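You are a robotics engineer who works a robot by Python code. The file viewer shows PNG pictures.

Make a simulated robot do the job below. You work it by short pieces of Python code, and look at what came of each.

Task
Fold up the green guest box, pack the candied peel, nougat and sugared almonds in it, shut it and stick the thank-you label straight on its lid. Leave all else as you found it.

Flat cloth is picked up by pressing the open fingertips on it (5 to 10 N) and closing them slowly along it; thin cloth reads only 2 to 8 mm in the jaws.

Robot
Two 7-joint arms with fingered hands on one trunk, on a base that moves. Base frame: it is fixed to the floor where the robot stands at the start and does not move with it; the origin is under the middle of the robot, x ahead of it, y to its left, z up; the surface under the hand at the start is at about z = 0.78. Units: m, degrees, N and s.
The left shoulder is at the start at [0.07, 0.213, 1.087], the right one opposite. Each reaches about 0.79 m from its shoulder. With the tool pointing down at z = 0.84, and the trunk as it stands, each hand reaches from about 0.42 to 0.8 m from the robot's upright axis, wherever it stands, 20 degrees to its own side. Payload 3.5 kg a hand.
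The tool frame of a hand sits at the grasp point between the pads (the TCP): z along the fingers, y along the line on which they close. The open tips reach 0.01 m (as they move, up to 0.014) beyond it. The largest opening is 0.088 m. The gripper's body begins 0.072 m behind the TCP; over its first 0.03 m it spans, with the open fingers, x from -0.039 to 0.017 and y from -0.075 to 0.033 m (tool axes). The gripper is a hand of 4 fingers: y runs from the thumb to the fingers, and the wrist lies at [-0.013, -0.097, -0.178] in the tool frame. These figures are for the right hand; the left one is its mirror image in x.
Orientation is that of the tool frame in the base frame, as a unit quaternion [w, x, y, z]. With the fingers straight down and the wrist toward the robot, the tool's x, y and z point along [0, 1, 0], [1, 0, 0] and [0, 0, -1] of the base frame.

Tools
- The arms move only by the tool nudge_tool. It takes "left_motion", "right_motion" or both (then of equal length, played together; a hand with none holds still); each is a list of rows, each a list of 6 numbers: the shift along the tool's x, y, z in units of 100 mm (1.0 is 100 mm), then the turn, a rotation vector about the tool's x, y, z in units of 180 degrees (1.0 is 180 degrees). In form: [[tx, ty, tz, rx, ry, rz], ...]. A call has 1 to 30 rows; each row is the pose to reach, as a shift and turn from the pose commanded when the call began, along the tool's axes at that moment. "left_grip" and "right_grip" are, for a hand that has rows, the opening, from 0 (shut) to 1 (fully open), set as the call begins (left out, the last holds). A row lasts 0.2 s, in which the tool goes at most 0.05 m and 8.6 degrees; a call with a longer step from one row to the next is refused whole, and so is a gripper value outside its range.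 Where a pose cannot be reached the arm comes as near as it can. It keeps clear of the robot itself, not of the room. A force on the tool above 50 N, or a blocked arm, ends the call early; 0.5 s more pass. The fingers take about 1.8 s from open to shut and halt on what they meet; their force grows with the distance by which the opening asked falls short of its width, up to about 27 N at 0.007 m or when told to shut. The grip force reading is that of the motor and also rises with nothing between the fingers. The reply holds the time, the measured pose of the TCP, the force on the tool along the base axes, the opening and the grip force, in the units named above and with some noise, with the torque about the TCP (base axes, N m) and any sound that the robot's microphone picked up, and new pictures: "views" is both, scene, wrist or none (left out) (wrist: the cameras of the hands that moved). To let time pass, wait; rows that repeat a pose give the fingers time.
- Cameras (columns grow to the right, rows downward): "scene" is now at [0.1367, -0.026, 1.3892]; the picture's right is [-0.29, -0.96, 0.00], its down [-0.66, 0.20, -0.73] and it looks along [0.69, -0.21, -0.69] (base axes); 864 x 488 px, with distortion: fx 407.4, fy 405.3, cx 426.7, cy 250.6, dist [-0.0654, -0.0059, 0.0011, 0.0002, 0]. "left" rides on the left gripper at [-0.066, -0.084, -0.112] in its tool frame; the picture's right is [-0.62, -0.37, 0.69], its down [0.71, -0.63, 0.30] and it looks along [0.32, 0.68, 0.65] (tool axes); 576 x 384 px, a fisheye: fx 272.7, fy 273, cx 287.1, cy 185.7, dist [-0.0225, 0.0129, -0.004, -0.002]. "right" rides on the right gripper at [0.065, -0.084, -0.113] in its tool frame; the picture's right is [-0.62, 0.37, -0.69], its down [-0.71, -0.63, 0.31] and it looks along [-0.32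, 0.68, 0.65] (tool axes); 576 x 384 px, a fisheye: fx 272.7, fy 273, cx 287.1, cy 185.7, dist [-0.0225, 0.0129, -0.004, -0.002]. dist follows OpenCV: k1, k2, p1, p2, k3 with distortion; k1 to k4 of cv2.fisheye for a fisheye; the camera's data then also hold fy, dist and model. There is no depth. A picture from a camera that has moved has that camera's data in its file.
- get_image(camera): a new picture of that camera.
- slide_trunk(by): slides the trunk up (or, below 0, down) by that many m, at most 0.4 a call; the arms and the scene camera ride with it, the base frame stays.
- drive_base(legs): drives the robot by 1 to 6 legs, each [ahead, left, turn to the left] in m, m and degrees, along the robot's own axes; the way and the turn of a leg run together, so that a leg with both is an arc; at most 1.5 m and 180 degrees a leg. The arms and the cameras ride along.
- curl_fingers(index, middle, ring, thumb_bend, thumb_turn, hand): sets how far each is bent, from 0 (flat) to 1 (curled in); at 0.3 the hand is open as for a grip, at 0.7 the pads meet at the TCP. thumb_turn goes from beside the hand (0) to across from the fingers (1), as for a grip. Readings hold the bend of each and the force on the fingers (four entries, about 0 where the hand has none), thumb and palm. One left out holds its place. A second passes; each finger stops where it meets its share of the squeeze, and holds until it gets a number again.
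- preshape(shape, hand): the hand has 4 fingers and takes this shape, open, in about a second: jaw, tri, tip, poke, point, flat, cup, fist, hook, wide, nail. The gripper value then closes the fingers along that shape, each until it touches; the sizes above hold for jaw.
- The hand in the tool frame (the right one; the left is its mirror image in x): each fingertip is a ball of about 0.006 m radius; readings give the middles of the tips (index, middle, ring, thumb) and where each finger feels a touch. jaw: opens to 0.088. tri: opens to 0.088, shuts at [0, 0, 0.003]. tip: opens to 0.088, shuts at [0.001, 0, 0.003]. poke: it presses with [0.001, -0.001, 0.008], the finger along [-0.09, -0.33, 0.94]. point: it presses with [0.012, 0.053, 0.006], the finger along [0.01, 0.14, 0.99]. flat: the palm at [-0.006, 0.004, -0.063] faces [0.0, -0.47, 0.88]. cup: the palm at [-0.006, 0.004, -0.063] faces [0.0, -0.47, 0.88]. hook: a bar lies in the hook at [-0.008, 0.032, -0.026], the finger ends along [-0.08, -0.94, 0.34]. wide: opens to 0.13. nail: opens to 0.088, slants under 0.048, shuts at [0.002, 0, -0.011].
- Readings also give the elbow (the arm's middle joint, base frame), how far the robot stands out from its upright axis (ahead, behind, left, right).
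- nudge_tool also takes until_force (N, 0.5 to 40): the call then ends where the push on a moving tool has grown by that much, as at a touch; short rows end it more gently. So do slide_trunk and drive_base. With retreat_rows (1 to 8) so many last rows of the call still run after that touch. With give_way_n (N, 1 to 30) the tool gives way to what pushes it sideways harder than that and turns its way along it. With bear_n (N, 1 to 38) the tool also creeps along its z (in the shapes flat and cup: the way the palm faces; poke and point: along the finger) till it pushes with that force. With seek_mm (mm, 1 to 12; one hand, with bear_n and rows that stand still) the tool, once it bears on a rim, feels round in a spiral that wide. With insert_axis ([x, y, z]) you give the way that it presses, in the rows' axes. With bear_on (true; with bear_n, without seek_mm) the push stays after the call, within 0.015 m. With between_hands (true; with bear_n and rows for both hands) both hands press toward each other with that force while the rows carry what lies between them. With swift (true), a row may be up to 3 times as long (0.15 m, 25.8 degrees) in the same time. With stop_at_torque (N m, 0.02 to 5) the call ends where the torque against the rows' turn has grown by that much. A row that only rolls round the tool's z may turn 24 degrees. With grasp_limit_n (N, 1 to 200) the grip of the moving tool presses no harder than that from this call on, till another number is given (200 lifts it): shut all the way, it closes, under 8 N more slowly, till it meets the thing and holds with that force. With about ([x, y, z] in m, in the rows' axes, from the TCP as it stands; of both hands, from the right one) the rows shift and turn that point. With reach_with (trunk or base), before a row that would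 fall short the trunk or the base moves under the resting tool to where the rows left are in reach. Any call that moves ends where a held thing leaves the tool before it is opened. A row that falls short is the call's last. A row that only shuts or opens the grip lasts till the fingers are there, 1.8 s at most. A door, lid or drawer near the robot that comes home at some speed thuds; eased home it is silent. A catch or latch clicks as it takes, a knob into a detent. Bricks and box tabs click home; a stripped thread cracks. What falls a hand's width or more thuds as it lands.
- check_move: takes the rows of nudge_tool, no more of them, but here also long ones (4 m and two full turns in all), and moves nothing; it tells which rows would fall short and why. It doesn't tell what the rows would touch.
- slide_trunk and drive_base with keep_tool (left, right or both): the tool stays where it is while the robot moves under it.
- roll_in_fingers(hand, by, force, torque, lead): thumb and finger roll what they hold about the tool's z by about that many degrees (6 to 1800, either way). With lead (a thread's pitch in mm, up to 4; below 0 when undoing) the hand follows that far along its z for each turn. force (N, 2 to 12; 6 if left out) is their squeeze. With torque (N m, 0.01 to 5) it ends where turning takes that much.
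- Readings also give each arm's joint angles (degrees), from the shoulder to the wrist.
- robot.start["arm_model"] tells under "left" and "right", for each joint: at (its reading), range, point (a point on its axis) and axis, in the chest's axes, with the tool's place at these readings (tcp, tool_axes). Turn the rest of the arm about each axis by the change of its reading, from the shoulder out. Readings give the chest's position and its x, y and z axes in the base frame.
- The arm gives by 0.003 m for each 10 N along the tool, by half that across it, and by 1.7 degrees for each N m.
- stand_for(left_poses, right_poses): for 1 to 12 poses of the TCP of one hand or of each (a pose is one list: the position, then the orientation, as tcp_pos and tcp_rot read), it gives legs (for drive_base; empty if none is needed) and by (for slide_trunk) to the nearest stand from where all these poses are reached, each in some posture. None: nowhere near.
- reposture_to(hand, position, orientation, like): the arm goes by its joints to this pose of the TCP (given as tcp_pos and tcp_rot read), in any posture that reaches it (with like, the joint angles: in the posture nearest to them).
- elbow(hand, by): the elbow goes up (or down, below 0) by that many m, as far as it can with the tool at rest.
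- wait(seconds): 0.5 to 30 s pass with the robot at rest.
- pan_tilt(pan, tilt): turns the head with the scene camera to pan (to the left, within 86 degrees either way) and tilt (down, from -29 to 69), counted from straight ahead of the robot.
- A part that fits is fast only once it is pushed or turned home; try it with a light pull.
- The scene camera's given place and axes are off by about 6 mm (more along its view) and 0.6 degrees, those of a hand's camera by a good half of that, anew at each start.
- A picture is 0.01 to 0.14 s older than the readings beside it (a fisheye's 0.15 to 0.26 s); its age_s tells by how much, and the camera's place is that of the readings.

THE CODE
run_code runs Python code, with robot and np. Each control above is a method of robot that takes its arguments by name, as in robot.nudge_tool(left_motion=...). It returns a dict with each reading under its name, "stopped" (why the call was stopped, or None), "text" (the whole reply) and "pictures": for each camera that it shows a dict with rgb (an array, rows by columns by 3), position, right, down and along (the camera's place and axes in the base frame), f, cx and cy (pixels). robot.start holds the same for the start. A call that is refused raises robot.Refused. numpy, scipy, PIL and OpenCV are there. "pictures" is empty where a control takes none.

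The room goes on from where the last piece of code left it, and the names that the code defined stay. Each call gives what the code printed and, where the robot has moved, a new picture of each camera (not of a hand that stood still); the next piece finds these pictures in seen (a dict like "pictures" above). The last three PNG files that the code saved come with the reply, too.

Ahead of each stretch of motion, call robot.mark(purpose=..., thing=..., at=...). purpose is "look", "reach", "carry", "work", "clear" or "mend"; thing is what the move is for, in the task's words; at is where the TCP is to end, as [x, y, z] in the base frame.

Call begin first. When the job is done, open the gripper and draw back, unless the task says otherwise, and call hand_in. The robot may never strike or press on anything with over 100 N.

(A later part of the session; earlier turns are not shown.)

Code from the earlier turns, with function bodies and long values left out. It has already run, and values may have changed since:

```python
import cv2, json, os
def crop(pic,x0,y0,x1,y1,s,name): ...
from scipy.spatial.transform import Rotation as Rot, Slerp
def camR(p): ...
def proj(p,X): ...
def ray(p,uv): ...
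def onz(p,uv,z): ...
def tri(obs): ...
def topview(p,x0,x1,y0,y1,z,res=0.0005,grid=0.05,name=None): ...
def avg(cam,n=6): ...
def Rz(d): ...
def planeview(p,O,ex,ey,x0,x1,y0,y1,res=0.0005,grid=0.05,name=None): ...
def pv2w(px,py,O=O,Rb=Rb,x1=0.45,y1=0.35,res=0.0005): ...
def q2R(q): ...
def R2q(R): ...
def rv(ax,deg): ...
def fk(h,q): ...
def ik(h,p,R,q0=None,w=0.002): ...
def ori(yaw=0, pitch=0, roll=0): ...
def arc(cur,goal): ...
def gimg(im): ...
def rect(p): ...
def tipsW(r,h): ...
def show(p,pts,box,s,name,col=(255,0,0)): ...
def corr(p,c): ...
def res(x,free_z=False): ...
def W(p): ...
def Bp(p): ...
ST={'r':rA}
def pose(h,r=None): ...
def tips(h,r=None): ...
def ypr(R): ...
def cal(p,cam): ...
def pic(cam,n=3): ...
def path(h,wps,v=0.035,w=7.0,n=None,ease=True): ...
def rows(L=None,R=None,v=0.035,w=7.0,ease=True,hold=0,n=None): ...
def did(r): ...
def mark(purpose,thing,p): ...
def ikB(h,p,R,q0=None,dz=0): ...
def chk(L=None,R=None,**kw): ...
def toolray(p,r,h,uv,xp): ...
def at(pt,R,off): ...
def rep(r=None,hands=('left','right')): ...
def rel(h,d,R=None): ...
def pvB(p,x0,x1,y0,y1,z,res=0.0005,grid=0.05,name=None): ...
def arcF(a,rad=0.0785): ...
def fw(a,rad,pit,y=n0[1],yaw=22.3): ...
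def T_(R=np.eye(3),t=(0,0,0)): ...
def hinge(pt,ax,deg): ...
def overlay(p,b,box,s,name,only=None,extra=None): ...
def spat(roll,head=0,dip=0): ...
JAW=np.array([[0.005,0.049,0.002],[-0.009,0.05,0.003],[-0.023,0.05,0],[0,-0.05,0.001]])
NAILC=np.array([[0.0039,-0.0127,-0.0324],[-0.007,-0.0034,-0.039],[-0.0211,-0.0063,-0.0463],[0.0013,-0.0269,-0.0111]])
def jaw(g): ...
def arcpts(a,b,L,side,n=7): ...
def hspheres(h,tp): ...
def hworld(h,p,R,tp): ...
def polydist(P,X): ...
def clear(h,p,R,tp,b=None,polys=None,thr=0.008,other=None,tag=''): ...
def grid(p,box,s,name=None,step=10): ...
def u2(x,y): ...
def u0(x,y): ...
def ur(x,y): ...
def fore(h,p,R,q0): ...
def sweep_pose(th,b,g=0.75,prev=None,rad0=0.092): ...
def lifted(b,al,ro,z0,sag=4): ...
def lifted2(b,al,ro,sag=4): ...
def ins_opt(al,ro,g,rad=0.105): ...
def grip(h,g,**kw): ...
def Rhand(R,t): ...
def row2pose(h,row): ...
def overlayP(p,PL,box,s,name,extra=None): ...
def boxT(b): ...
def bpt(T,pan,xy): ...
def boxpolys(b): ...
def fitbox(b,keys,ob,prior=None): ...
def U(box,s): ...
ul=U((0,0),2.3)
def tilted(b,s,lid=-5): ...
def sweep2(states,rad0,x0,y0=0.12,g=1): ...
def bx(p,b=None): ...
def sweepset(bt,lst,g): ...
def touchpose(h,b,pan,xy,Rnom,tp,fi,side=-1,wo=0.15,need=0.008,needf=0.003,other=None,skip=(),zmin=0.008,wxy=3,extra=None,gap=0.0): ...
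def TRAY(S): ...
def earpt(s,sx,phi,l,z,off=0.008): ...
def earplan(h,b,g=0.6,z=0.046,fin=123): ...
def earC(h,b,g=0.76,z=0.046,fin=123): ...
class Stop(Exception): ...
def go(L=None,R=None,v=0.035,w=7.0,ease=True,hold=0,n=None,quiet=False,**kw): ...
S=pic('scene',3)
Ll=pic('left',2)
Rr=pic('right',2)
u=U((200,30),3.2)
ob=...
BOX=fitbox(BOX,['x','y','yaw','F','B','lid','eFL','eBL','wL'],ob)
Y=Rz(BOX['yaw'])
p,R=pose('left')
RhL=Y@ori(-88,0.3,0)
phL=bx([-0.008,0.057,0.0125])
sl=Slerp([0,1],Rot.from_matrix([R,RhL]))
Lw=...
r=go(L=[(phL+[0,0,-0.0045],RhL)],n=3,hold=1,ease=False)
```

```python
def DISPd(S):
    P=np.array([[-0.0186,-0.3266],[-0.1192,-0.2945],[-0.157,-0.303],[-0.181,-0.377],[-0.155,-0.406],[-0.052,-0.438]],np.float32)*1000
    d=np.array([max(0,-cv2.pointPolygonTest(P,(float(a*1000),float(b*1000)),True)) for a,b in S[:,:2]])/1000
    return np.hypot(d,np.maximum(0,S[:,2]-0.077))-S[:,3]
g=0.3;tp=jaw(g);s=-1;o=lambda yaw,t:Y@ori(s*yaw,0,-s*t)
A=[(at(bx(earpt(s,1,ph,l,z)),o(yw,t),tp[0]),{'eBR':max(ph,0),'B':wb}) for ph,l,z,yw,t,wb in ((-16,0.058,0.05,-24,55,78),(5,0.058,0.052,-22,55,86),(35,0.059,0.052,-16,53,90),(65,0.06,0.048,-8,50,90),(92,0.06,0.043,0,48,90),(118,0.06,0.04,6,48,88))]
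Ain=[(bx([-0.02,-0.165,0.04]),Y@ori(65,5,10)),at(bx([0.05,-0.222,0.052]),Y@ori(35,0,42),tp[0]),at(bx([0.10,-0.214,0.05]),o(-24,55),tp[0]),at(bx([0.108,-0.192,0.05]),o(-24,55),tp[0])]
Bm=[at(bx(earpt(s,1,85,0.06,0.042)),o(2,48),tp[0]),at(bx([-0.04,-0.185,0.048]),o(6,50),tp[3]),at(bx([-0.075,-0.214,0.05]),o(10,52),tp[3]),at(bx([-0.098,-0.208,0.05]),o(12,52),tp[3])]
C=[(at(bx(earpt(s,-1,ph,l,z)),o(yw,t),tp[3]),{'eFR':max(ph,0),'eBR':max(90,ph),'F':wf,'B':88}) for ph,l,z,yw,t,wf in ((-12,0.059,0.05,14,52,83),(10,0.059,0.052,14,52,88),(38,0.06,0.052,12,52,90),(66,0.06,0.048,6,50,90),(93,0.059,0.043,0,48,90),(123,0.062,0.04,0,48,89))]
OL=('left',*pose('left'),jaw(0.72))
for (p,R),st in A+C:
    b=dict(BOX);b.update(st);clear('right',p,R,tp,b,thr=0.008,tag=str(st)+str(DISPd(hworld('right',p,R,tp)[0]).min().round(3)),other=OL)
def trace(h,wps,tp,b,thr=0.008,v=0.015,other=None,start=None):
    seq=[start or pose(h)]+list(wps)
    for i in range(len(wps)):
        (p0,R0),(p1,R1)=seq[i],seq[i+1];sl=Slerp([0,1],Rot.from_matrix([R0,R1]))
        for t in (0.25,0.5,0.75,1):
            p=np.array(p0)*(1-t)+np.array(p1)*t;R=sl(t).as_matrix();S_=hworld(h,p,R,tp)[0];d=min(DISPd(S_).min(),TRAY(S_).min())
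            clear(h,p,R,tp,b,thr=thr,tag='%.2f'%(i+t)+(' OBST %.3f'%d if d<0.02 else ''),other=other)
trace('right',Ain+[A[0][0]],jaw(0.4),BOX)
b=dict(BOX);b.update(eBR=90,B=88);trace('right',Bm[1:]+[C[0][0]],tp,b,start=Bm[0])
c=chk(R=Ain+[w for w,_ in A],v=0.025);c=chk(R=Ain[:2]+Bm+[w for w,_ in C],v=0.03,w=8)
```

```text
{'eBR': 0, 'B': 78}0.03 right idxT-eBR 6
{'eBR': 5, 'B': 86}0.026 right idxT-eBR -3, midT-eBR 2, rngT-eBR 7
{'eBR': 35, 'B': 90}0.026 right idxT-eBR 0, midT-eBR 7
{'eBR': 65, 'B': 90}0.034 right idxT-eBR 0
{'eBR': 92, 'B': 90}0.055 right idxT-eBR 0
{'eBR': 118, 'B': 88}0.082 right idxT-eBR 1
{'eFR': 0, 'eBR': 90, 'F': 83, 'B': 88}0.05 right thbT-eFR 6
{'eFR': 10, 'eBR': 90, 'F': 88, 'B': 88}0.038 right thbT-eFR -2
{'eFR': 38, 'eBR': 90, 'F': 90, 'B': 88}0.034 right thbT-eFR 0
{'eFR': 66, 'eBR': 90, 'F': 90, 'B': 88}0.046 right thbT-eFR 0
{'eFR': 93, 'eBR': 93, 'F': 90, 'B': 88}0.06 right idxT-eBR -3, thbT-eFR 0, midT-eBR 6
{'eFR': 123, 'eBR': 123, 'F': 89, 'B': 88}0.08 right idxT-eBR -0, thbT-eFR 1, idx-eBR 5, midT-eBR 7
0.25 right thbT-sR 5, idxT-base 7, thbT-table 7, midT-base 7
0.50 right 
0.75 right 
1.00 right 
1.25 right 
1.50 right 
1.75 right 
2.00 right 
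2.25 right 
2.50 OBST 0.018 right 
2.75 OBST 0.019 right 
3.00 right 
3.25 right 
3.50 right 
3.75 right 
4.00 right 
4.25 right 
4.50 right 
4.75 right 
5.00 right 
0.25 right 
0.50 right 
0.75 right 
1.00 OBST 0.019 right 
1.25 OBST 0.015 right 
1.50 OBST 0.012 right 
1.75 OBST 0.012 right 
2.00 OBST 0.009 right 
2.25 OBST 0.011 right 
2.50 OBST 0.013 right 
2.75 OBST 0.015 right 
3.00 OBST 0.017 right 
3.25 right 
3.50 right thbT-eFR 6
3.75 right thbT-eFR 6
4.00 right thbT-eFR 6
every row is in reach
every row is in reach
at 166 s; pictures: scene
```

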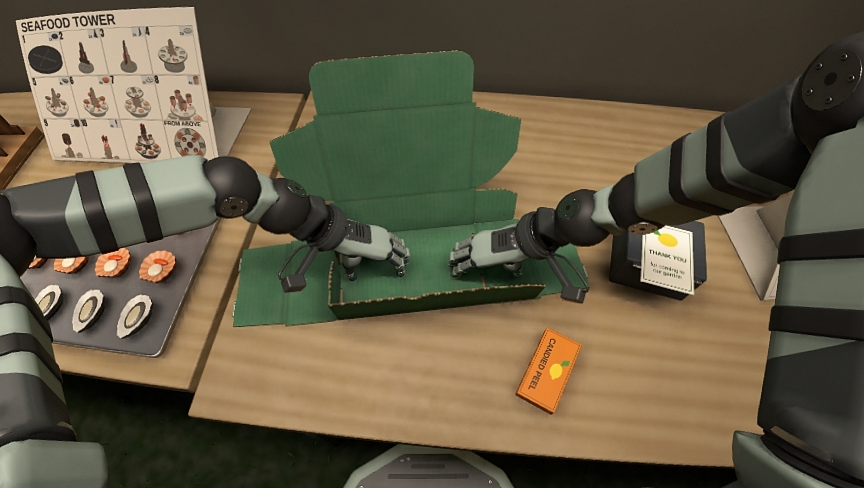

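```python
Bm=[Bm[0],at(bx([-0.04,-0.185,0.055]),o(6,46),tp[3]),at(bx([-0.075,-0.212,0.06]),o(10,45),tp[3]),at(bx([-0.098,-0.207,0.058]),o(12,47),tp[3])]
Ain[2]=at(bx([0.10,-0.214,0.056]),o(-24,52),tp[0])
mark("work","right ears of the green guest box",A[-1][0][0])
r=go(L=[rel('left',[0,0,-0.002])],R=[rel('right',[0,-0.004,0.012])],n=2,ease=False,right_grip=1.0)
r=go(R=Ain+[A[0][0]],v=0.02,w=7,right_grip=g)
r=go(R=[w for w,_ in A[1:]],v=0.012,w=4);rep(r,['left'])
S=pic('scene',1);b=dict(BOX);b.update(A[-1][1]);overlayP(S,boxpolys(b),(280,130,640,340),3.9,'a.png');
```

```text
t 168.0 stopped: None
left p [-0.1094  0.0812  0.0131] ypr [-81.8   0.7  -0.1] F [0.5 0.3 9.7] w 0.0637 ff [0.1, 7.8, 0.0, 0.0, 0.9, 0.0] q [  97.   42.   66.  107.   34.  -10. -105.]
right p [-0.1063 -0.0963  0.0213] ypr [87.3  1.3 -9.7] F [0.1 1.3 0.8] w 0.0832 ff [0.1, 0.1, 0.0, 0.0, 0.0, 0.1] q [126.  15.   8. 113. -24.  -7. -94.]
  > left_touch: [-, [0.0074, 0.0388, 0.0094], -, [-0.0031, -0.043, 0.0088]]
t 172.6 stopped: None
right p [ 0.0098 -0.144   0.0468] ypr [30.2 -0.1 55.1] F [-0.3  0.2 -0.5] w 0.0262 ff [0.0, 0.0, 0.1, 0.0, 0.1, 0.0] q [ 92.  38.  42.  64. -25. -48. -22.]
  > left_touch: [-, [0.0082, 0.0374, 0.0102], -, [-0.0037, -0.0427, 0.0084]]
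t 176.0 stopped: None
right p [-0.0819 -0.0715  0.039 ] ypr [ 0.4  0.1 48. ] F [-0.6 -0.7 -0.5] w 0.0259 ff [0.9, 0.1, 0.1, 0.0, 0.0, 0.0] q [106.  45.  33. 120. -15.  22. -27.]
  > left_touch: [-, [0.0082, 0.0385, 0.0098], -, -]
  > right_touch: [[0.0075, 0.0198, 0.0101], -, -, -]
t 176.0 stopped: None
left p [-0.1081  0.0808  0.0124] ypr [-81.6   0.8   0.2] F [-0.7  1.9  9.4] w 0.0615 ff [0.0, 8.8, 0.1, 0.0, 0.2, 0.0] q [  96.   42.   66.  107.   34.  -10. -106.]
  > left_touch: [-, [0.0082, 0.0385, 0.0098], -, -]
  > right_touch: [[0.0075, 0.0198, 0.0101], -, -, -]
at 176 s; pictures: scene, right, a.png
```

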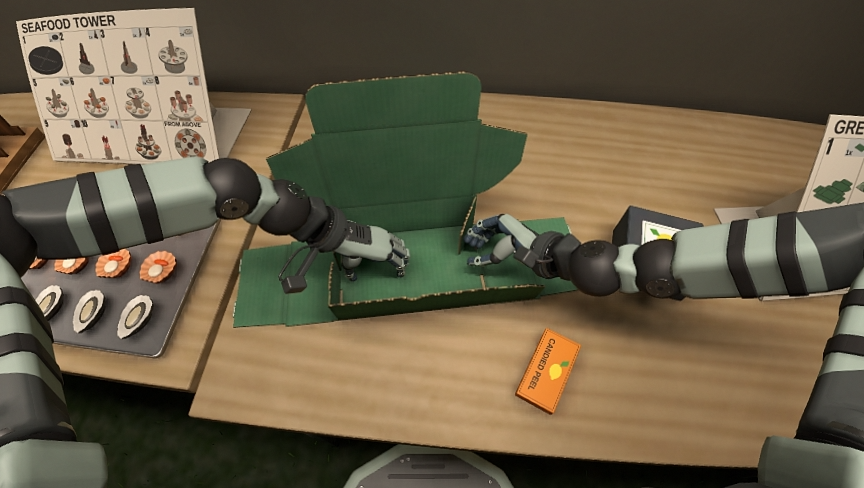

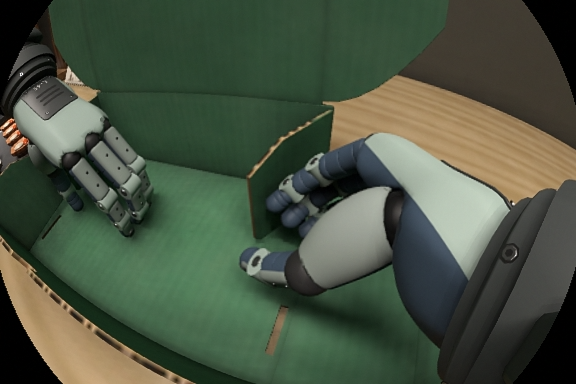

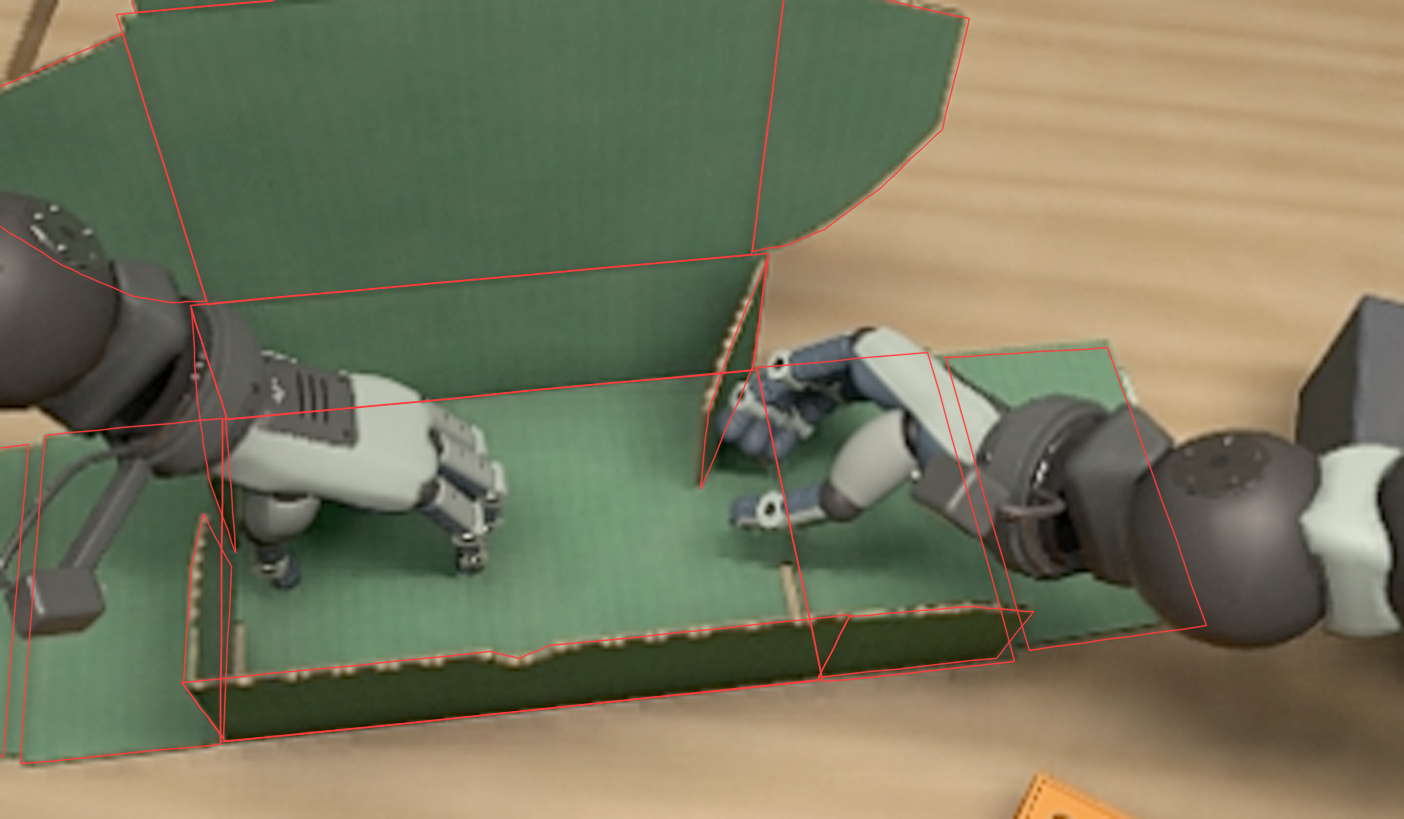

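```python
mark("work","right ears of the green guest box",C[-1][0][0])
r=go(R=Bm+[C[0][0]],v=0.018,w=6)
r=go(R=[w for w,_ in C[1:]],v=0.012,w=4)
Rr=pic('right',1);b=dict(BOX);b.update(C[-1][1]);overlayP(Rr,boxpolys(b),(0,0,576,384),2.3,'b.png')
r=go(R=[at(bx(earpt(s,-1,100,0.06,0.042)),o(0,48),tp[3]),at(bx([-0.02,-0.15,0.05]),o(4,46),tp[3])],v=0.014,right_grip=0.36);rep(r,['left'])
S=pic('scene',2);BOX.update(eFR=93,eBR=93,F=89,B=88,lid=0);overlayP(S,boxpolys(BOX),(280,130,640,340),3.9,'a.png');
```

```text
t 179.9 stopped: None
right p [-0.1525 -0.1596  0.0504] ypr [-7.9 -0.2 51.8] F [-0.6  0.1  0.5] w 0.0267 ff [0.0, 0.1, 0.0, 0.0, 0.1, 0.0] q [118.  74.  15. 135. -18.  19. -44.]
  > left_touch: [-, [0.0076, 0.0375, 0.0105], -, [-0.0033, -0.0429, 0.0093]]
t 183.4 stopped: None
right p [-0.0864 -0.0607  0.0429] ypr [ 6.6  0.2 48.4] F [ 0.4 -0.5  0. ] w 0.025 ff [0.6, 0.1, 0.0, 0.0, 0.8, 0.0] q [109.  43.  30. 118. -17.  15. -28.]
  > left_touch: [-, [0.0078, 0.0371, 0.0103], -, [-0.0023, -0.0423, 0.0095]]
  > right_touch: [[0.0084, 0.0221, 0.0092], -, -, [0.0035, -0.0217, 0.0106]]
t 185.1 stopped: None
right p [-0.078  -0.1227  0.0523] ypr [ 2.3 -0.2 45.9] F [0.4 0.7 0.5] w 0.0313 ff [0.0, 0.1, 0.1, 0.0, 0.0, 0.0] q [117.  52.  25. 120. -12.  12. -28.]
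  > left_touch: [-, [0.0082, 0.0378, 0.01], -, [-0.003, -0.0436, 0.0089]]
t 185.1 stopped: None
left p [-0.1097  0.0809  0.0124] ypr [-81.6   0.5   0. ] F [0.1 0.3 9.6] w 0.0657 ff [0.0, 5.7, 0.1, 0.0, 3.0, 0.0] q [  97.   42.   66.  107.   34.  -11. -105.]
  > left_touch: [-, [0.0082, 0.0378, 0.01], -, [-0.003, -0.0436, 0.0089]]
at 185 s; pictures: scene, right, left, b.png, a.png
```

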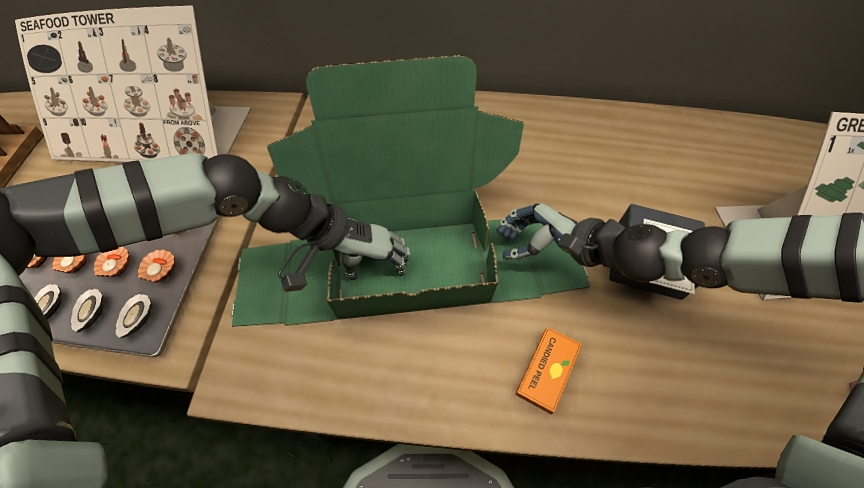

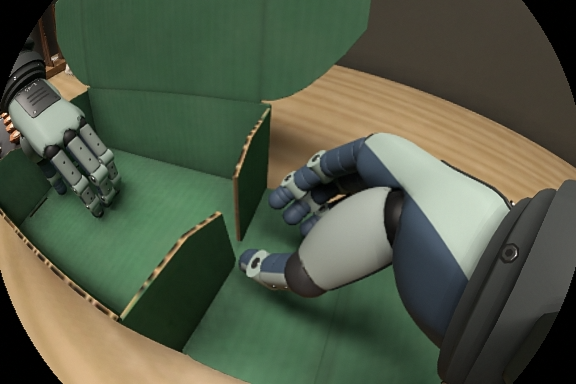

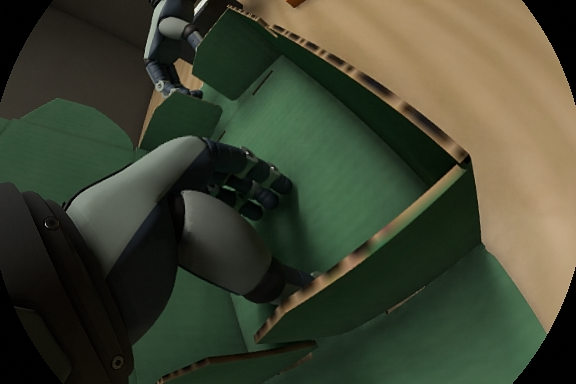

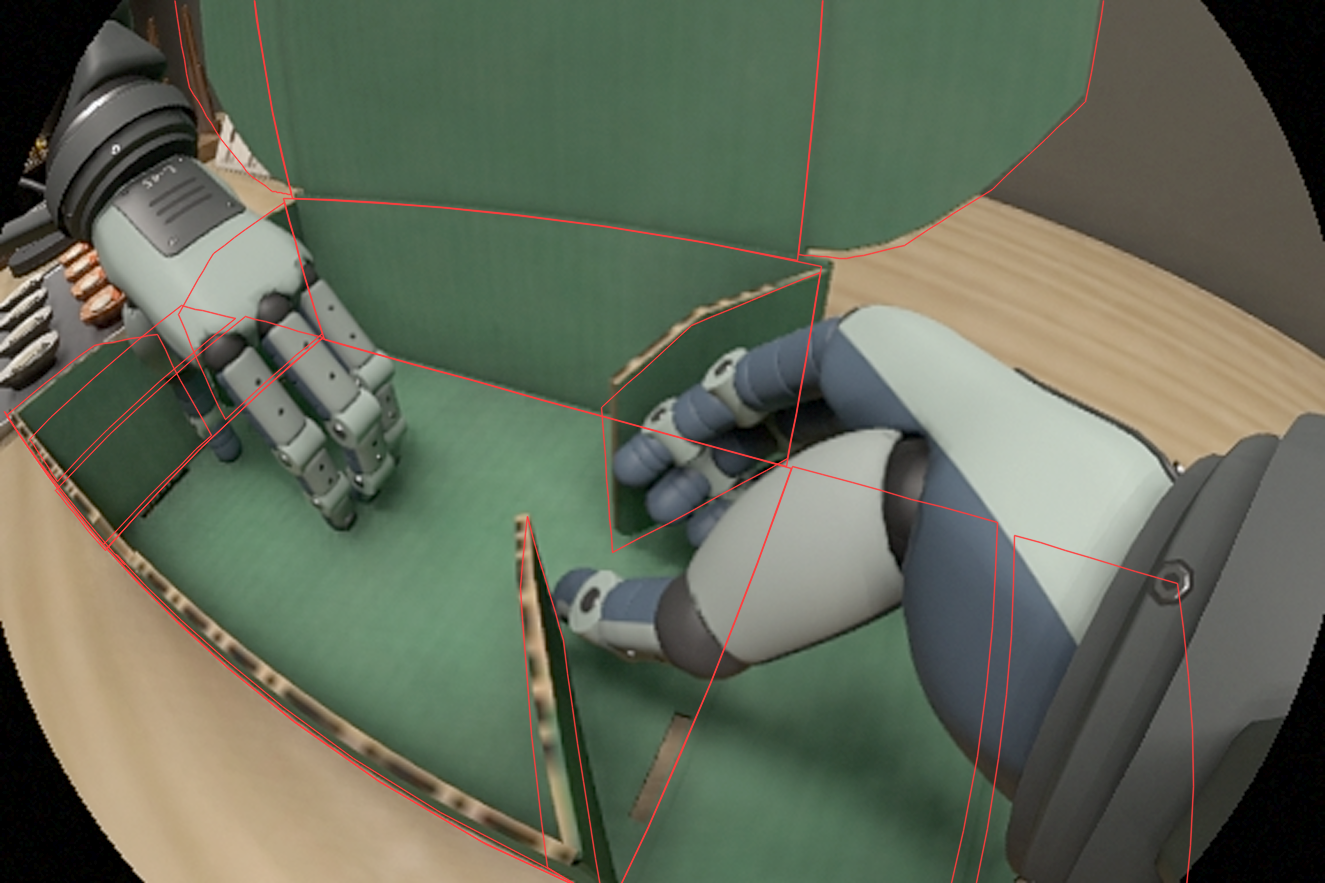

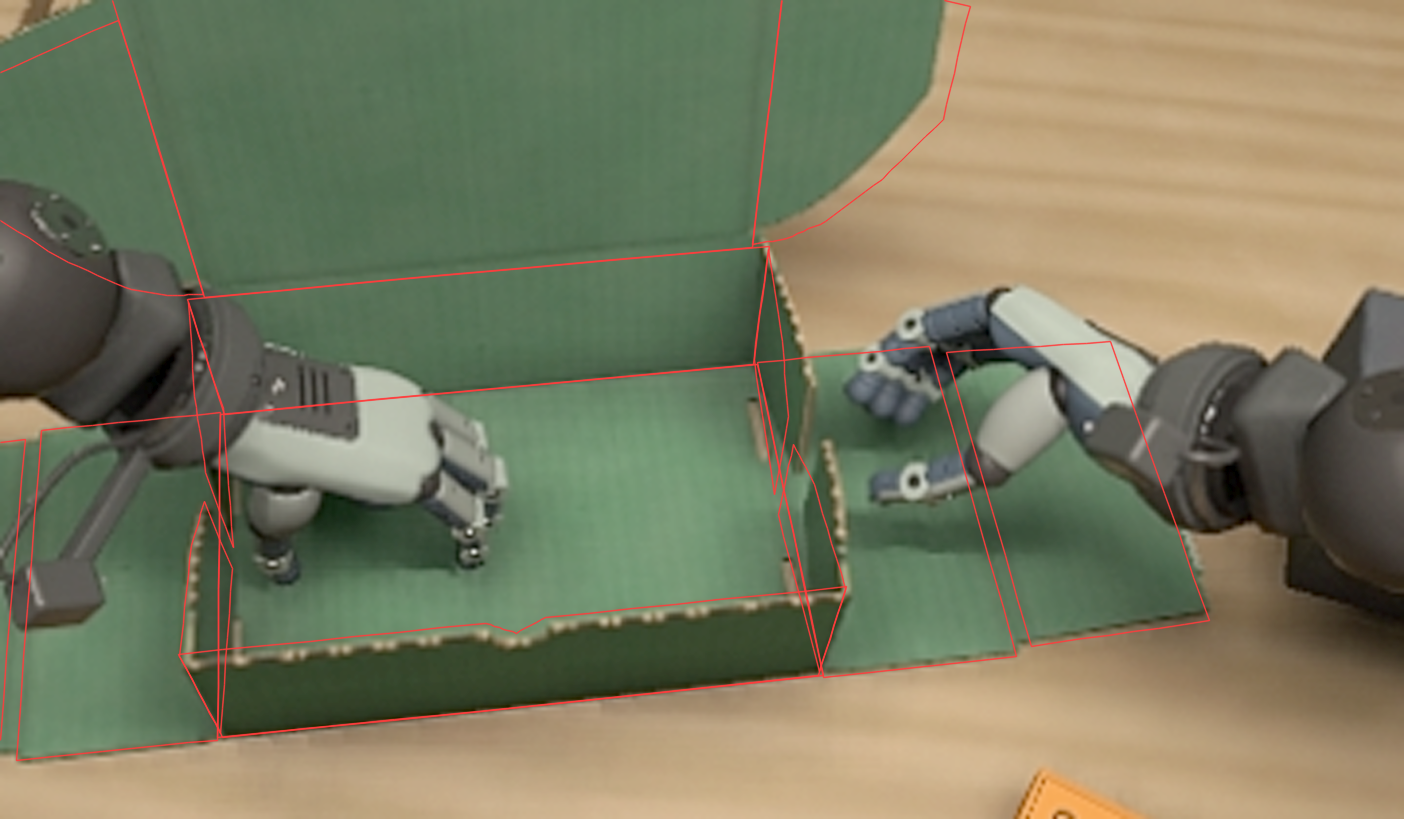

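```python
Rr=pic('right',2);u=U((280,130),3.9)
ob=[(S,'iR',(-.0715,-.282),u(1207,619)),(S,'iR',(.0715,-.282),u(1110,341)),(S,'iL',(-.0715,.282),(232,326.5)),(S,'F',(-.1455,0),u(514,641)),(S,'F',(-.156,.118),u(188,664)),(S,'F',(-.156,-.118),u(848,597)),(S,'B',(.156,-.118),u(764,238)),(S,'base',(-.077,.12),u(220,737)),(S,'base',(-.077,-.12),u(822,676)),(S,'eFR',(-.137,-.1905),u(827,441)),(S,'eBR',(.137,-.1905),u(812,388)),(S,'wR',(.22,-.179),u(932,86))]
BOX=fitbox(BOX,['x','y','yaw','F','B','lid','eFR','eBR'],ob);Y=Rz(BOX['yaw'])
NT=np.array([-0.002,-0.0222,-0.0053])
Rn=Y@ori(99,-7);hov=at(bx([0.0,-0.290,0.012]),Rn,NT)
NAIL=NAILC.copy();NAIL[0]=[0.0009,0.0259,-0.0108]
Rw=[(bx([-0.005,-0.20,0.085]),Y@ori(45,0,22)),(hov[0]+[0,0.008,0.03],Rn),hov]
OL=('left',*pose('left'),jaw(0.72))
trace('right',Rw,NAIL,BOX,other=OL)
def sideend(s,al,ch): a=np.radians(al);return np.array([0,s*(0.12+ch*np.cos(a)),0.002+ch*np.sin(a)])
c=chk(R=Rw+[at(bx(sideend(-1,a,0.15)),Y@ori(99,p_),NT) for a,p_ in ((30,-7),(60,3),(90,12))]+[at(bx([0,-0.065,0.118]),Y@ori(99,8),NT)],v=0.04,w=8)
```

```text
{'x': -0.0952, 'y': 0.029, 'yaw': 6.4406, 'F': 86.3323, 'B': 82.2229, 'lid': -4.1678, 'eFR': 83.5084, 'eBR': 85.0967} res [0.7 0.2 1.6 1.2 2.2 0.6 1.6 0.5 0.7 0.6 0.4 0.5]
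0.25 right 
0.50 right 
0.75 right 
1.00 right 
1.25 right 
1.50 right 
1.75 right 
2.00 right 
2.25 right 
2.50 right 
2.75 right 
3.00 right idxT-iR 2, idxT-table 4
every row is in reach
at 185 s; pictures: scene
```

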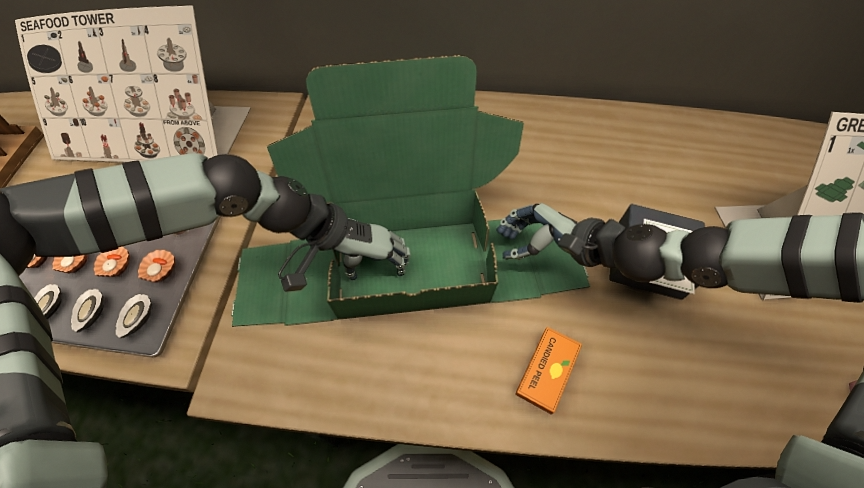

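```python
mark("reach","right side wall of the green guest box",hov[0]-[0,0,0.011])
did(robot.preshape(shape='nail',hand='right'))
Rw[-1]=(hov[0]+[0,0,0.008],Rn)
r=go(R=Rw,v=0.03,w=7.5,right_grip=0.45)
r=did(robot.curl_fingers(index=0.9,hand='right'))
r=go(R=[(hov[0]+[0,0,-0.006],Rn),(hov[0]+[0,0,-0.016],Rn)],v=0.003,ease=False,until_force=3)
p,R=pose('right');print('nail',Y.T@(p+R@NT-bx([0,0,0])),r['right_fingertips']);rep(r,['left'])
Rr=pic('right',3);overlayP(Rr,boxpolys(BOX),(130,130,370,384),4.5,'a.png');
```

```text
t 190.3 stopped: None
right p [-0.0699 -0.2406  0.0076] ypr [105.2  -7.   -0.1] F [-0.6 -0.6  0.3] w 0.0399 ff [0.0, 0.0, 0.0, 0.0, 0.0, 0.1] q [ 120.   22.    2.   87.  -19.  -47. -110.]
  > left_touch: [-, [0.0081, 0.0381, 0.009], -, [-0.0027, -0.043, 0.009]]
t 193.7 stopped: stopped in row 7 (right hand): the force on the tool changed by as much as was asked; the commanded pose now lies on the row's line, as far along as the tool got
right p [-0.0707 -0.2369 -0.0065] ypr [105.2  -7.1  -0.1] F [-0.2  0.2  0. ] w 0.0093 ff [0.1, 0.0, 0.0, 0.1, 0.1, 0.0] q [ 118.   22.    2.   86.  -19.  -45. -110.]
  > left_touch: [-, [0.0079, 0.0372, 0.01], -, -]
nail [-0.0003 -0.2877  0.0015] [[0.0034, -0.013, -0.0318], [-0.0079, -0.0028, -0.0397], [-0.0207, -0.006, -0.0458], [0.0015, -0.0268, -0.0109]]
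t 193.7 stopped: stopped in row 7 (right hand): the force on the tool changed by as much as was asked; the commanded pose now lies on the row's line, as far along as the tool got
left p [-0.1091  0.0819  0.0127] ypr [-81.9   1.    0.1] F [-1.   1.2  2.8] w 0.0615 ff [0.0, 2.4, 0.0, 0.1, 0.1, 0.0] q [  97.   42.   66.  107.   34.  -11. -105.]
  > left_touch: [-, [0.0079, 0.0372, 0.01], -, -]
at 194 s; pictures: scene, right, left, a.png
```

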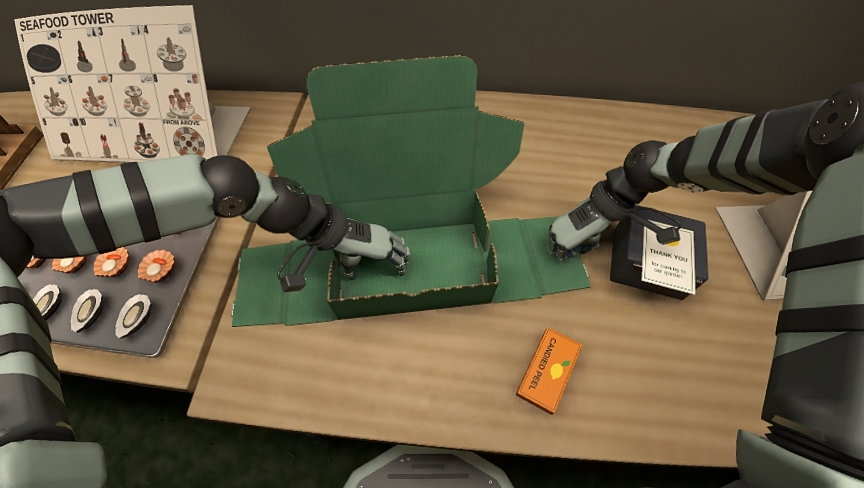

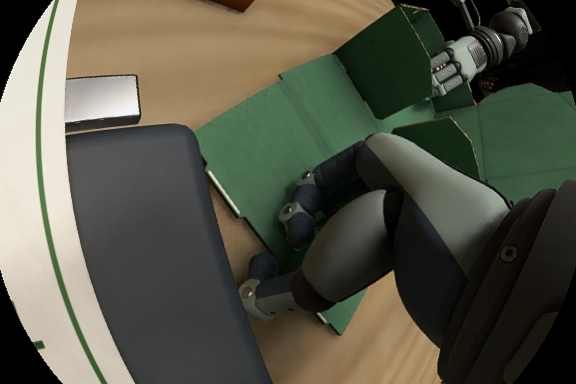

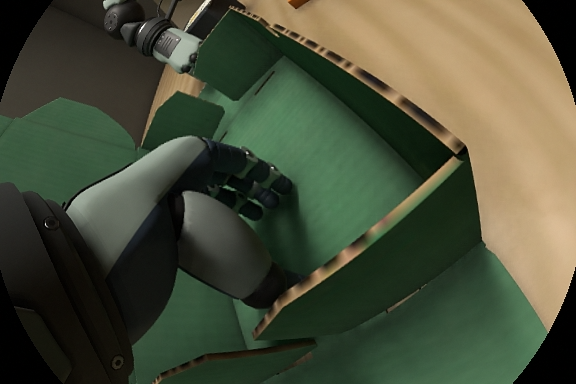

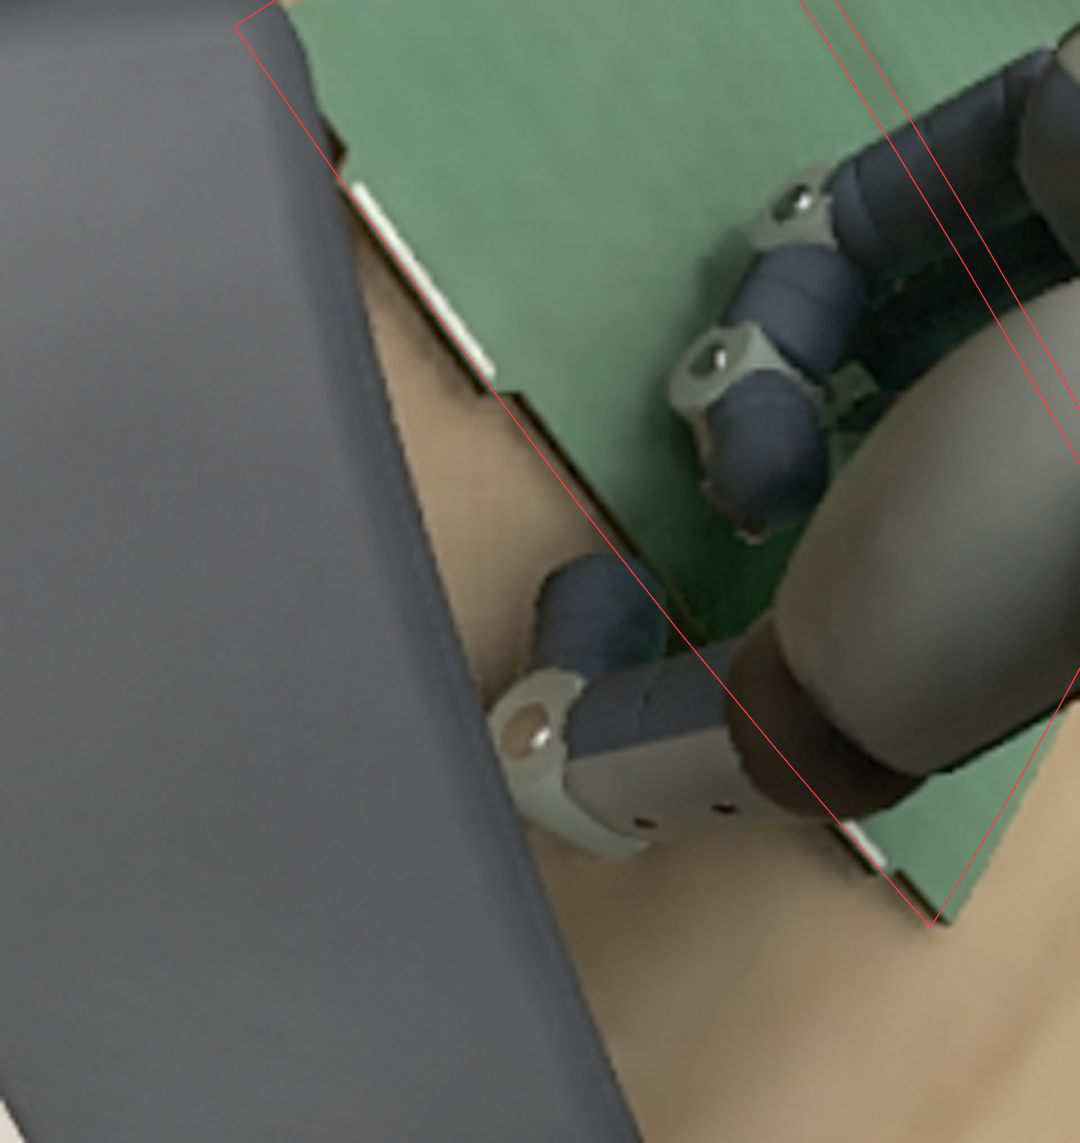

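```python
import inspect
print(BOX)
rep(ST['r'],['left','right'])
```

```text
{'x': np.float64(-0.09518685232088038), 'y': np.float64(0.028969106118450334), 'yaw': np.float64(6.440611895512796), 'F': np.float64(86.33232993067496), 'B': np.float64(82.22292509460164), 'lid': np.float64(-4.167803766564067), 'tuck': 0, 'eFL': np.float64(93.65684255171072), 'eFR': np.float64(83.50844380849617), 'eBL': np.float64(94.04763481721574), 'eBR': np.float64(85.09670350652677), 'sL': 0, 'sR': 0, 'bL': 0, 'bR': 0, 'iL': 0, 'iR': 0, 'wL': np.float64(3.125247506869042), 'wR': 0, 'al': 0, 'ro': 0, 'z': 0}
t 193.7 stopped: stopped in row 7 (right hand): the force on the tool changed by as much as was asked; the commanded pose now lies on the row's line, as far along as the tool got
left p [-0.1091  0.0819  0.0127] ypr [-81.9   1.    0.1] F [-1.   1.2  2.8] w 0.0615 ff [0.0, 2.4, 0.0, 0.1, 0.1, 0.0] q [  97.   42.   66.  107.   34.  -11. -105.]
right p [-0.0707 -0.2369 -0.0065] ypr [105.2  -7.1  -0.1] F [-0.2  0.2  0. ] w 0.0093 ff [0.1, 0.0, 0.0, 0.1, 0.1, 0.0] q [ 118.   22.    2.   86.  -19.  -45. -110.]
  > left_touch: [-, [0.0079, 0.0372, 0.01], -, -]
at 194 s; pictures: none, as the robot has not moved
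```

```python
print(NAILC, NT, JAW)
Sx=pic('scene');Rx=pic('right');Lx=pic('left')
overlayP(Sx,boxpolys(BOX),(0,0,864,488),1.5,'s.png')
overlayP(Rx,boxpolys(BOX),(0,0,576,384),2,'r.png')
overlayP(Lx,boxpolys(BOX),(0,0,576,384),2,'l.png')
```

```text
[[ 0.0039 -0.0127 -0.0324]
 [-0.007  -0.0034 -0.039 ]
 [-0.0211 -0.0063 -0.0463]
 [ 0.0013 -0.0269 -0.0111]] [-0.002  -0.0222 -0.0053] [[ 0.005  0.049  0.002]
 [-0.009  0.05   0.003]
 [-0.023  0.05   0.   ]
 [ 0.    -0.05   0.001]]
at 194 s; pictures: s.png, r.png, l.png
```

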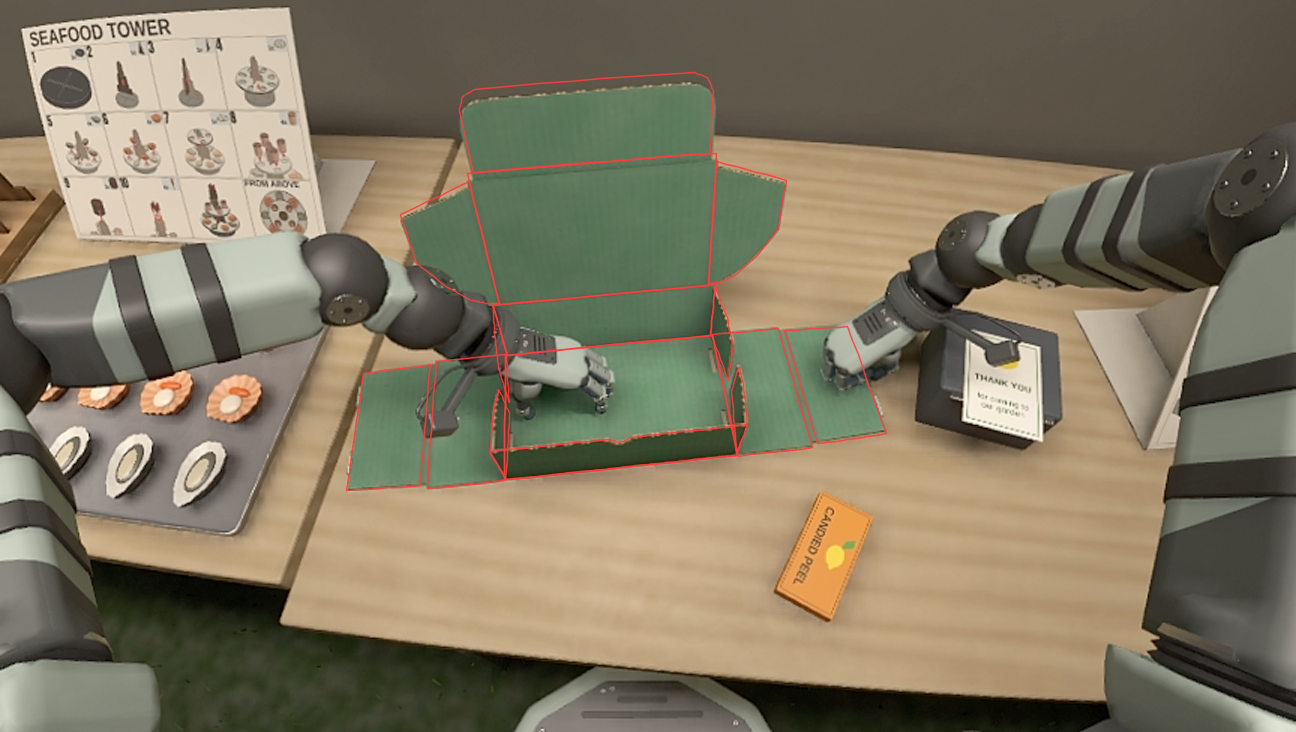

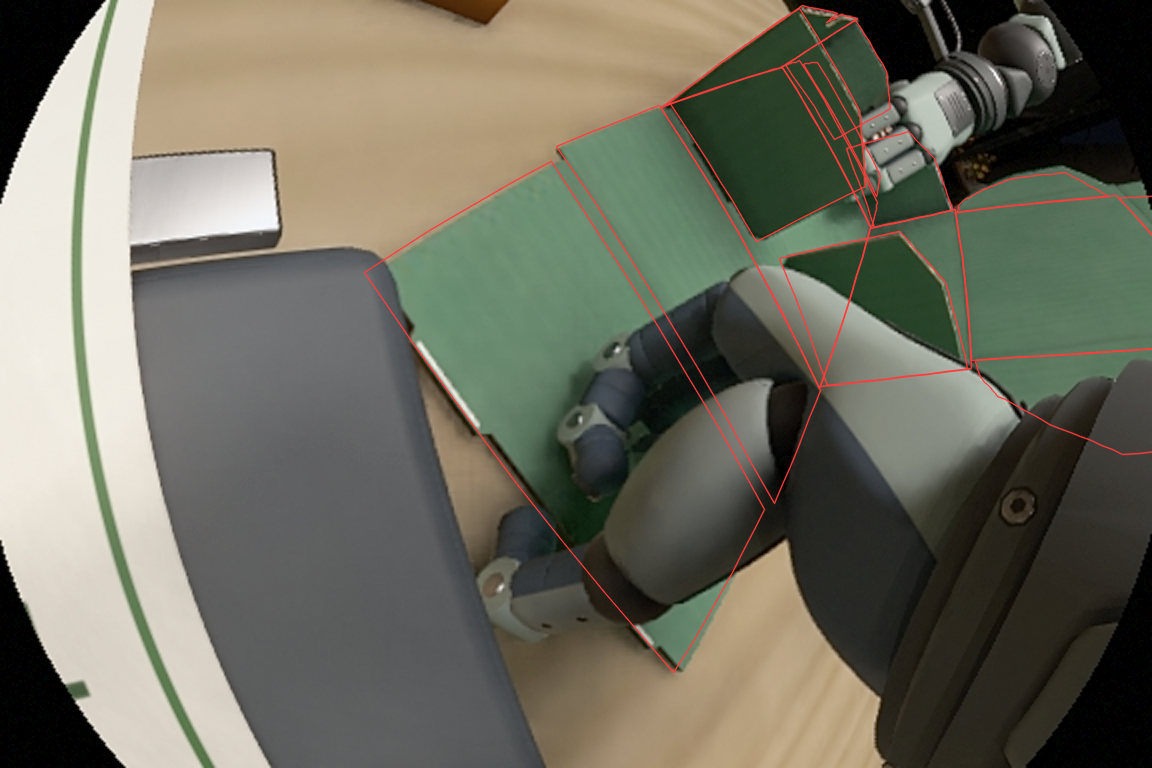

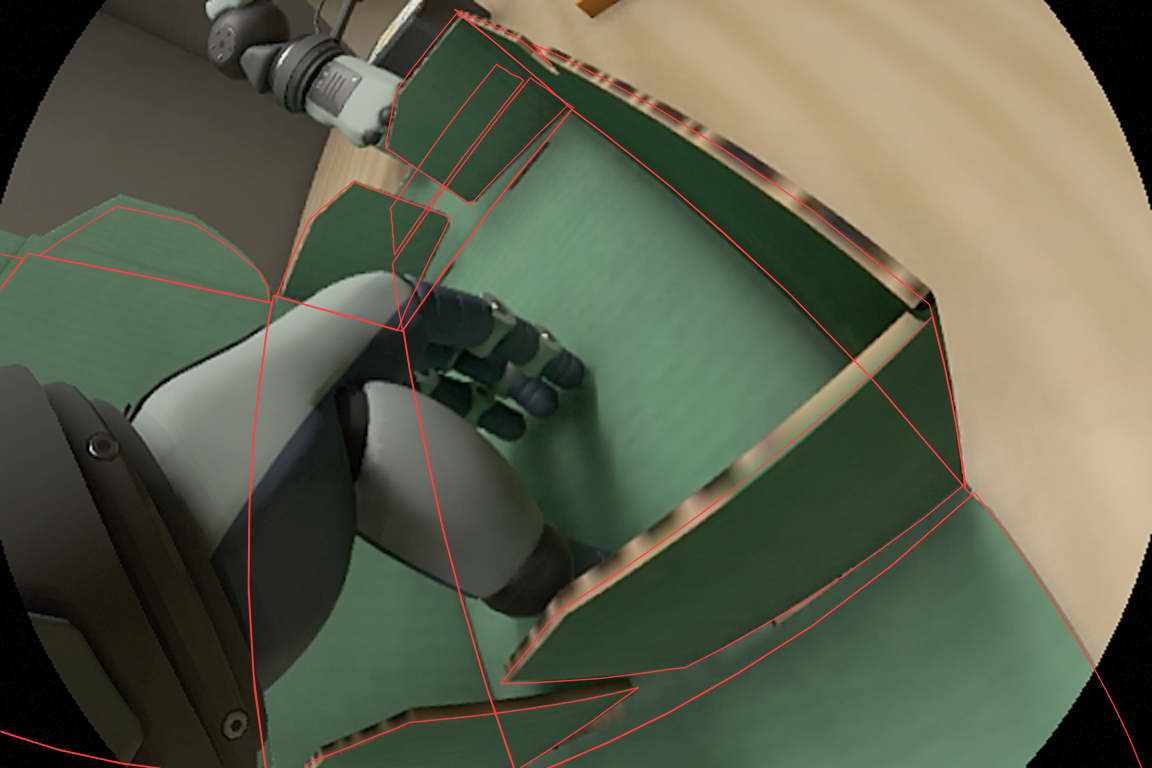

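```python
Y=Rz(BOX['yaw'])
def nailbox(h='right'):
    p,R=pose(h);m=np.array([-1,1,1]) if h=='left' else np.ones(3)
    return Y.T@(p+R@(NT*m)-bx([0,0,0]))
mark('work','green guest box (hold the base down)',pose('left')[0])
r=did(robot.nudge_tool(left_motion=[[0,0,0,0,0,0]]*3,bear_n=12,bear_on=True));rep(r)
Rn=Y@ori(99,-7)
print(nailbox())
```

```text
t 194.8 stopped: None
left p [-0.1085  0.0794  0.0121] ypr [-81.9   0.8   0.3] F [-1.8 -0.5 13.1] w 0.0645 ff [0.0, 4.0, 0.0, 0.1, 9.5, 0.0] q [  97.   42.   66.  107.   34.  -11. -105.]
right p [-0.0697 -0.2385 -0.0076] ypr [105.2  -7.   -0.2] F [-0.5  0.4 -0.3] w 0.0093 ff [0.0, 0.1, 0.1, 0.0, 0.0, 0.0] q [ 118.   22.    2.   85.  -19.  -45. -110.]
  > left_mean force: [-0.57, 0.83, 9.8]
  > left_still pressing with: 12
  > left_touch: [-, [0.0068, 0.0371, 0.0102], -, [-0.0028, -0.0433, 0.0091]]
  > right_mean force: [-0.31, -0.15, -0.08]
[ 0.0005 -0.2894  0.0004]
at 195 s; pictures: scene
```

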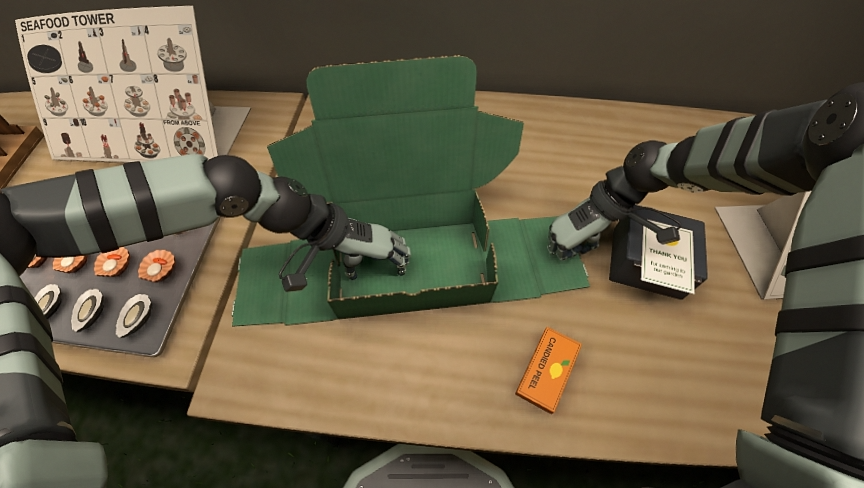

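```python
mark('reach','green guest box right side flap',pose('right')[0]+[0,0.01,-0.001])
p,R=pose('right')
r=go(R=[(p+Y@[0,0.002,-0.004],Rn)],v=0.001,ease=False,until_force=2.0)
print(nailbox());rep(r,['left'])
```

```text
t 196.0 stopped: stopped in row 3 (right hand): the force on the tool changed by as much as was asked; the commanded pose now lies on the row's line, as far along as the tool got
right p [-0.0713 -0.2372 -0.0084] ypr [105.2  -7.1  -0.2] F [ 0.3 -0.7  1.1] w 0.0094 ff [0.0, 0.1, 0.1, 0.0, 1.3, 0.0] q [ 118.   22.    2.   86.  -19.  -45. -110.]
  > left_still pressing with: 12
  > left_touch: [-, [0.0066, 0.038, 0.0104], -, [-0.0026, -0.0441, 0.0094]]
  > right_touch: [-, -, -, [-0.0024, -0.0225, -0.005]]
[-0.0009 -0.288  -0.0004]
t 196.0 stopped: stopped in row 3 (right hand): the force on the tool changed by as much as was asked; the commanded pose now lies on the row's line, as far along as the tool got
left p [-0.1091  0.0804  0.0114] ypr [-81.8   0.8   0.3] F [-2.   0.9 11.7] w 0.0618 ff [0.0, 5.4, 0.0, 0.0, 6.3, 0.0] q [  97.   42.   66.  107.   34.  -10. -105.]
  > left_still pressing with: 12
  > left_touch: [-, [0.0066, 0.038, 0.0104], -, [-0.0026, -0.0441, 0.0094]]
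  > right_touch: [-, -, -, [-0.0024, -0.0225, -0.005]]
at 196 s; pictures: scene
```

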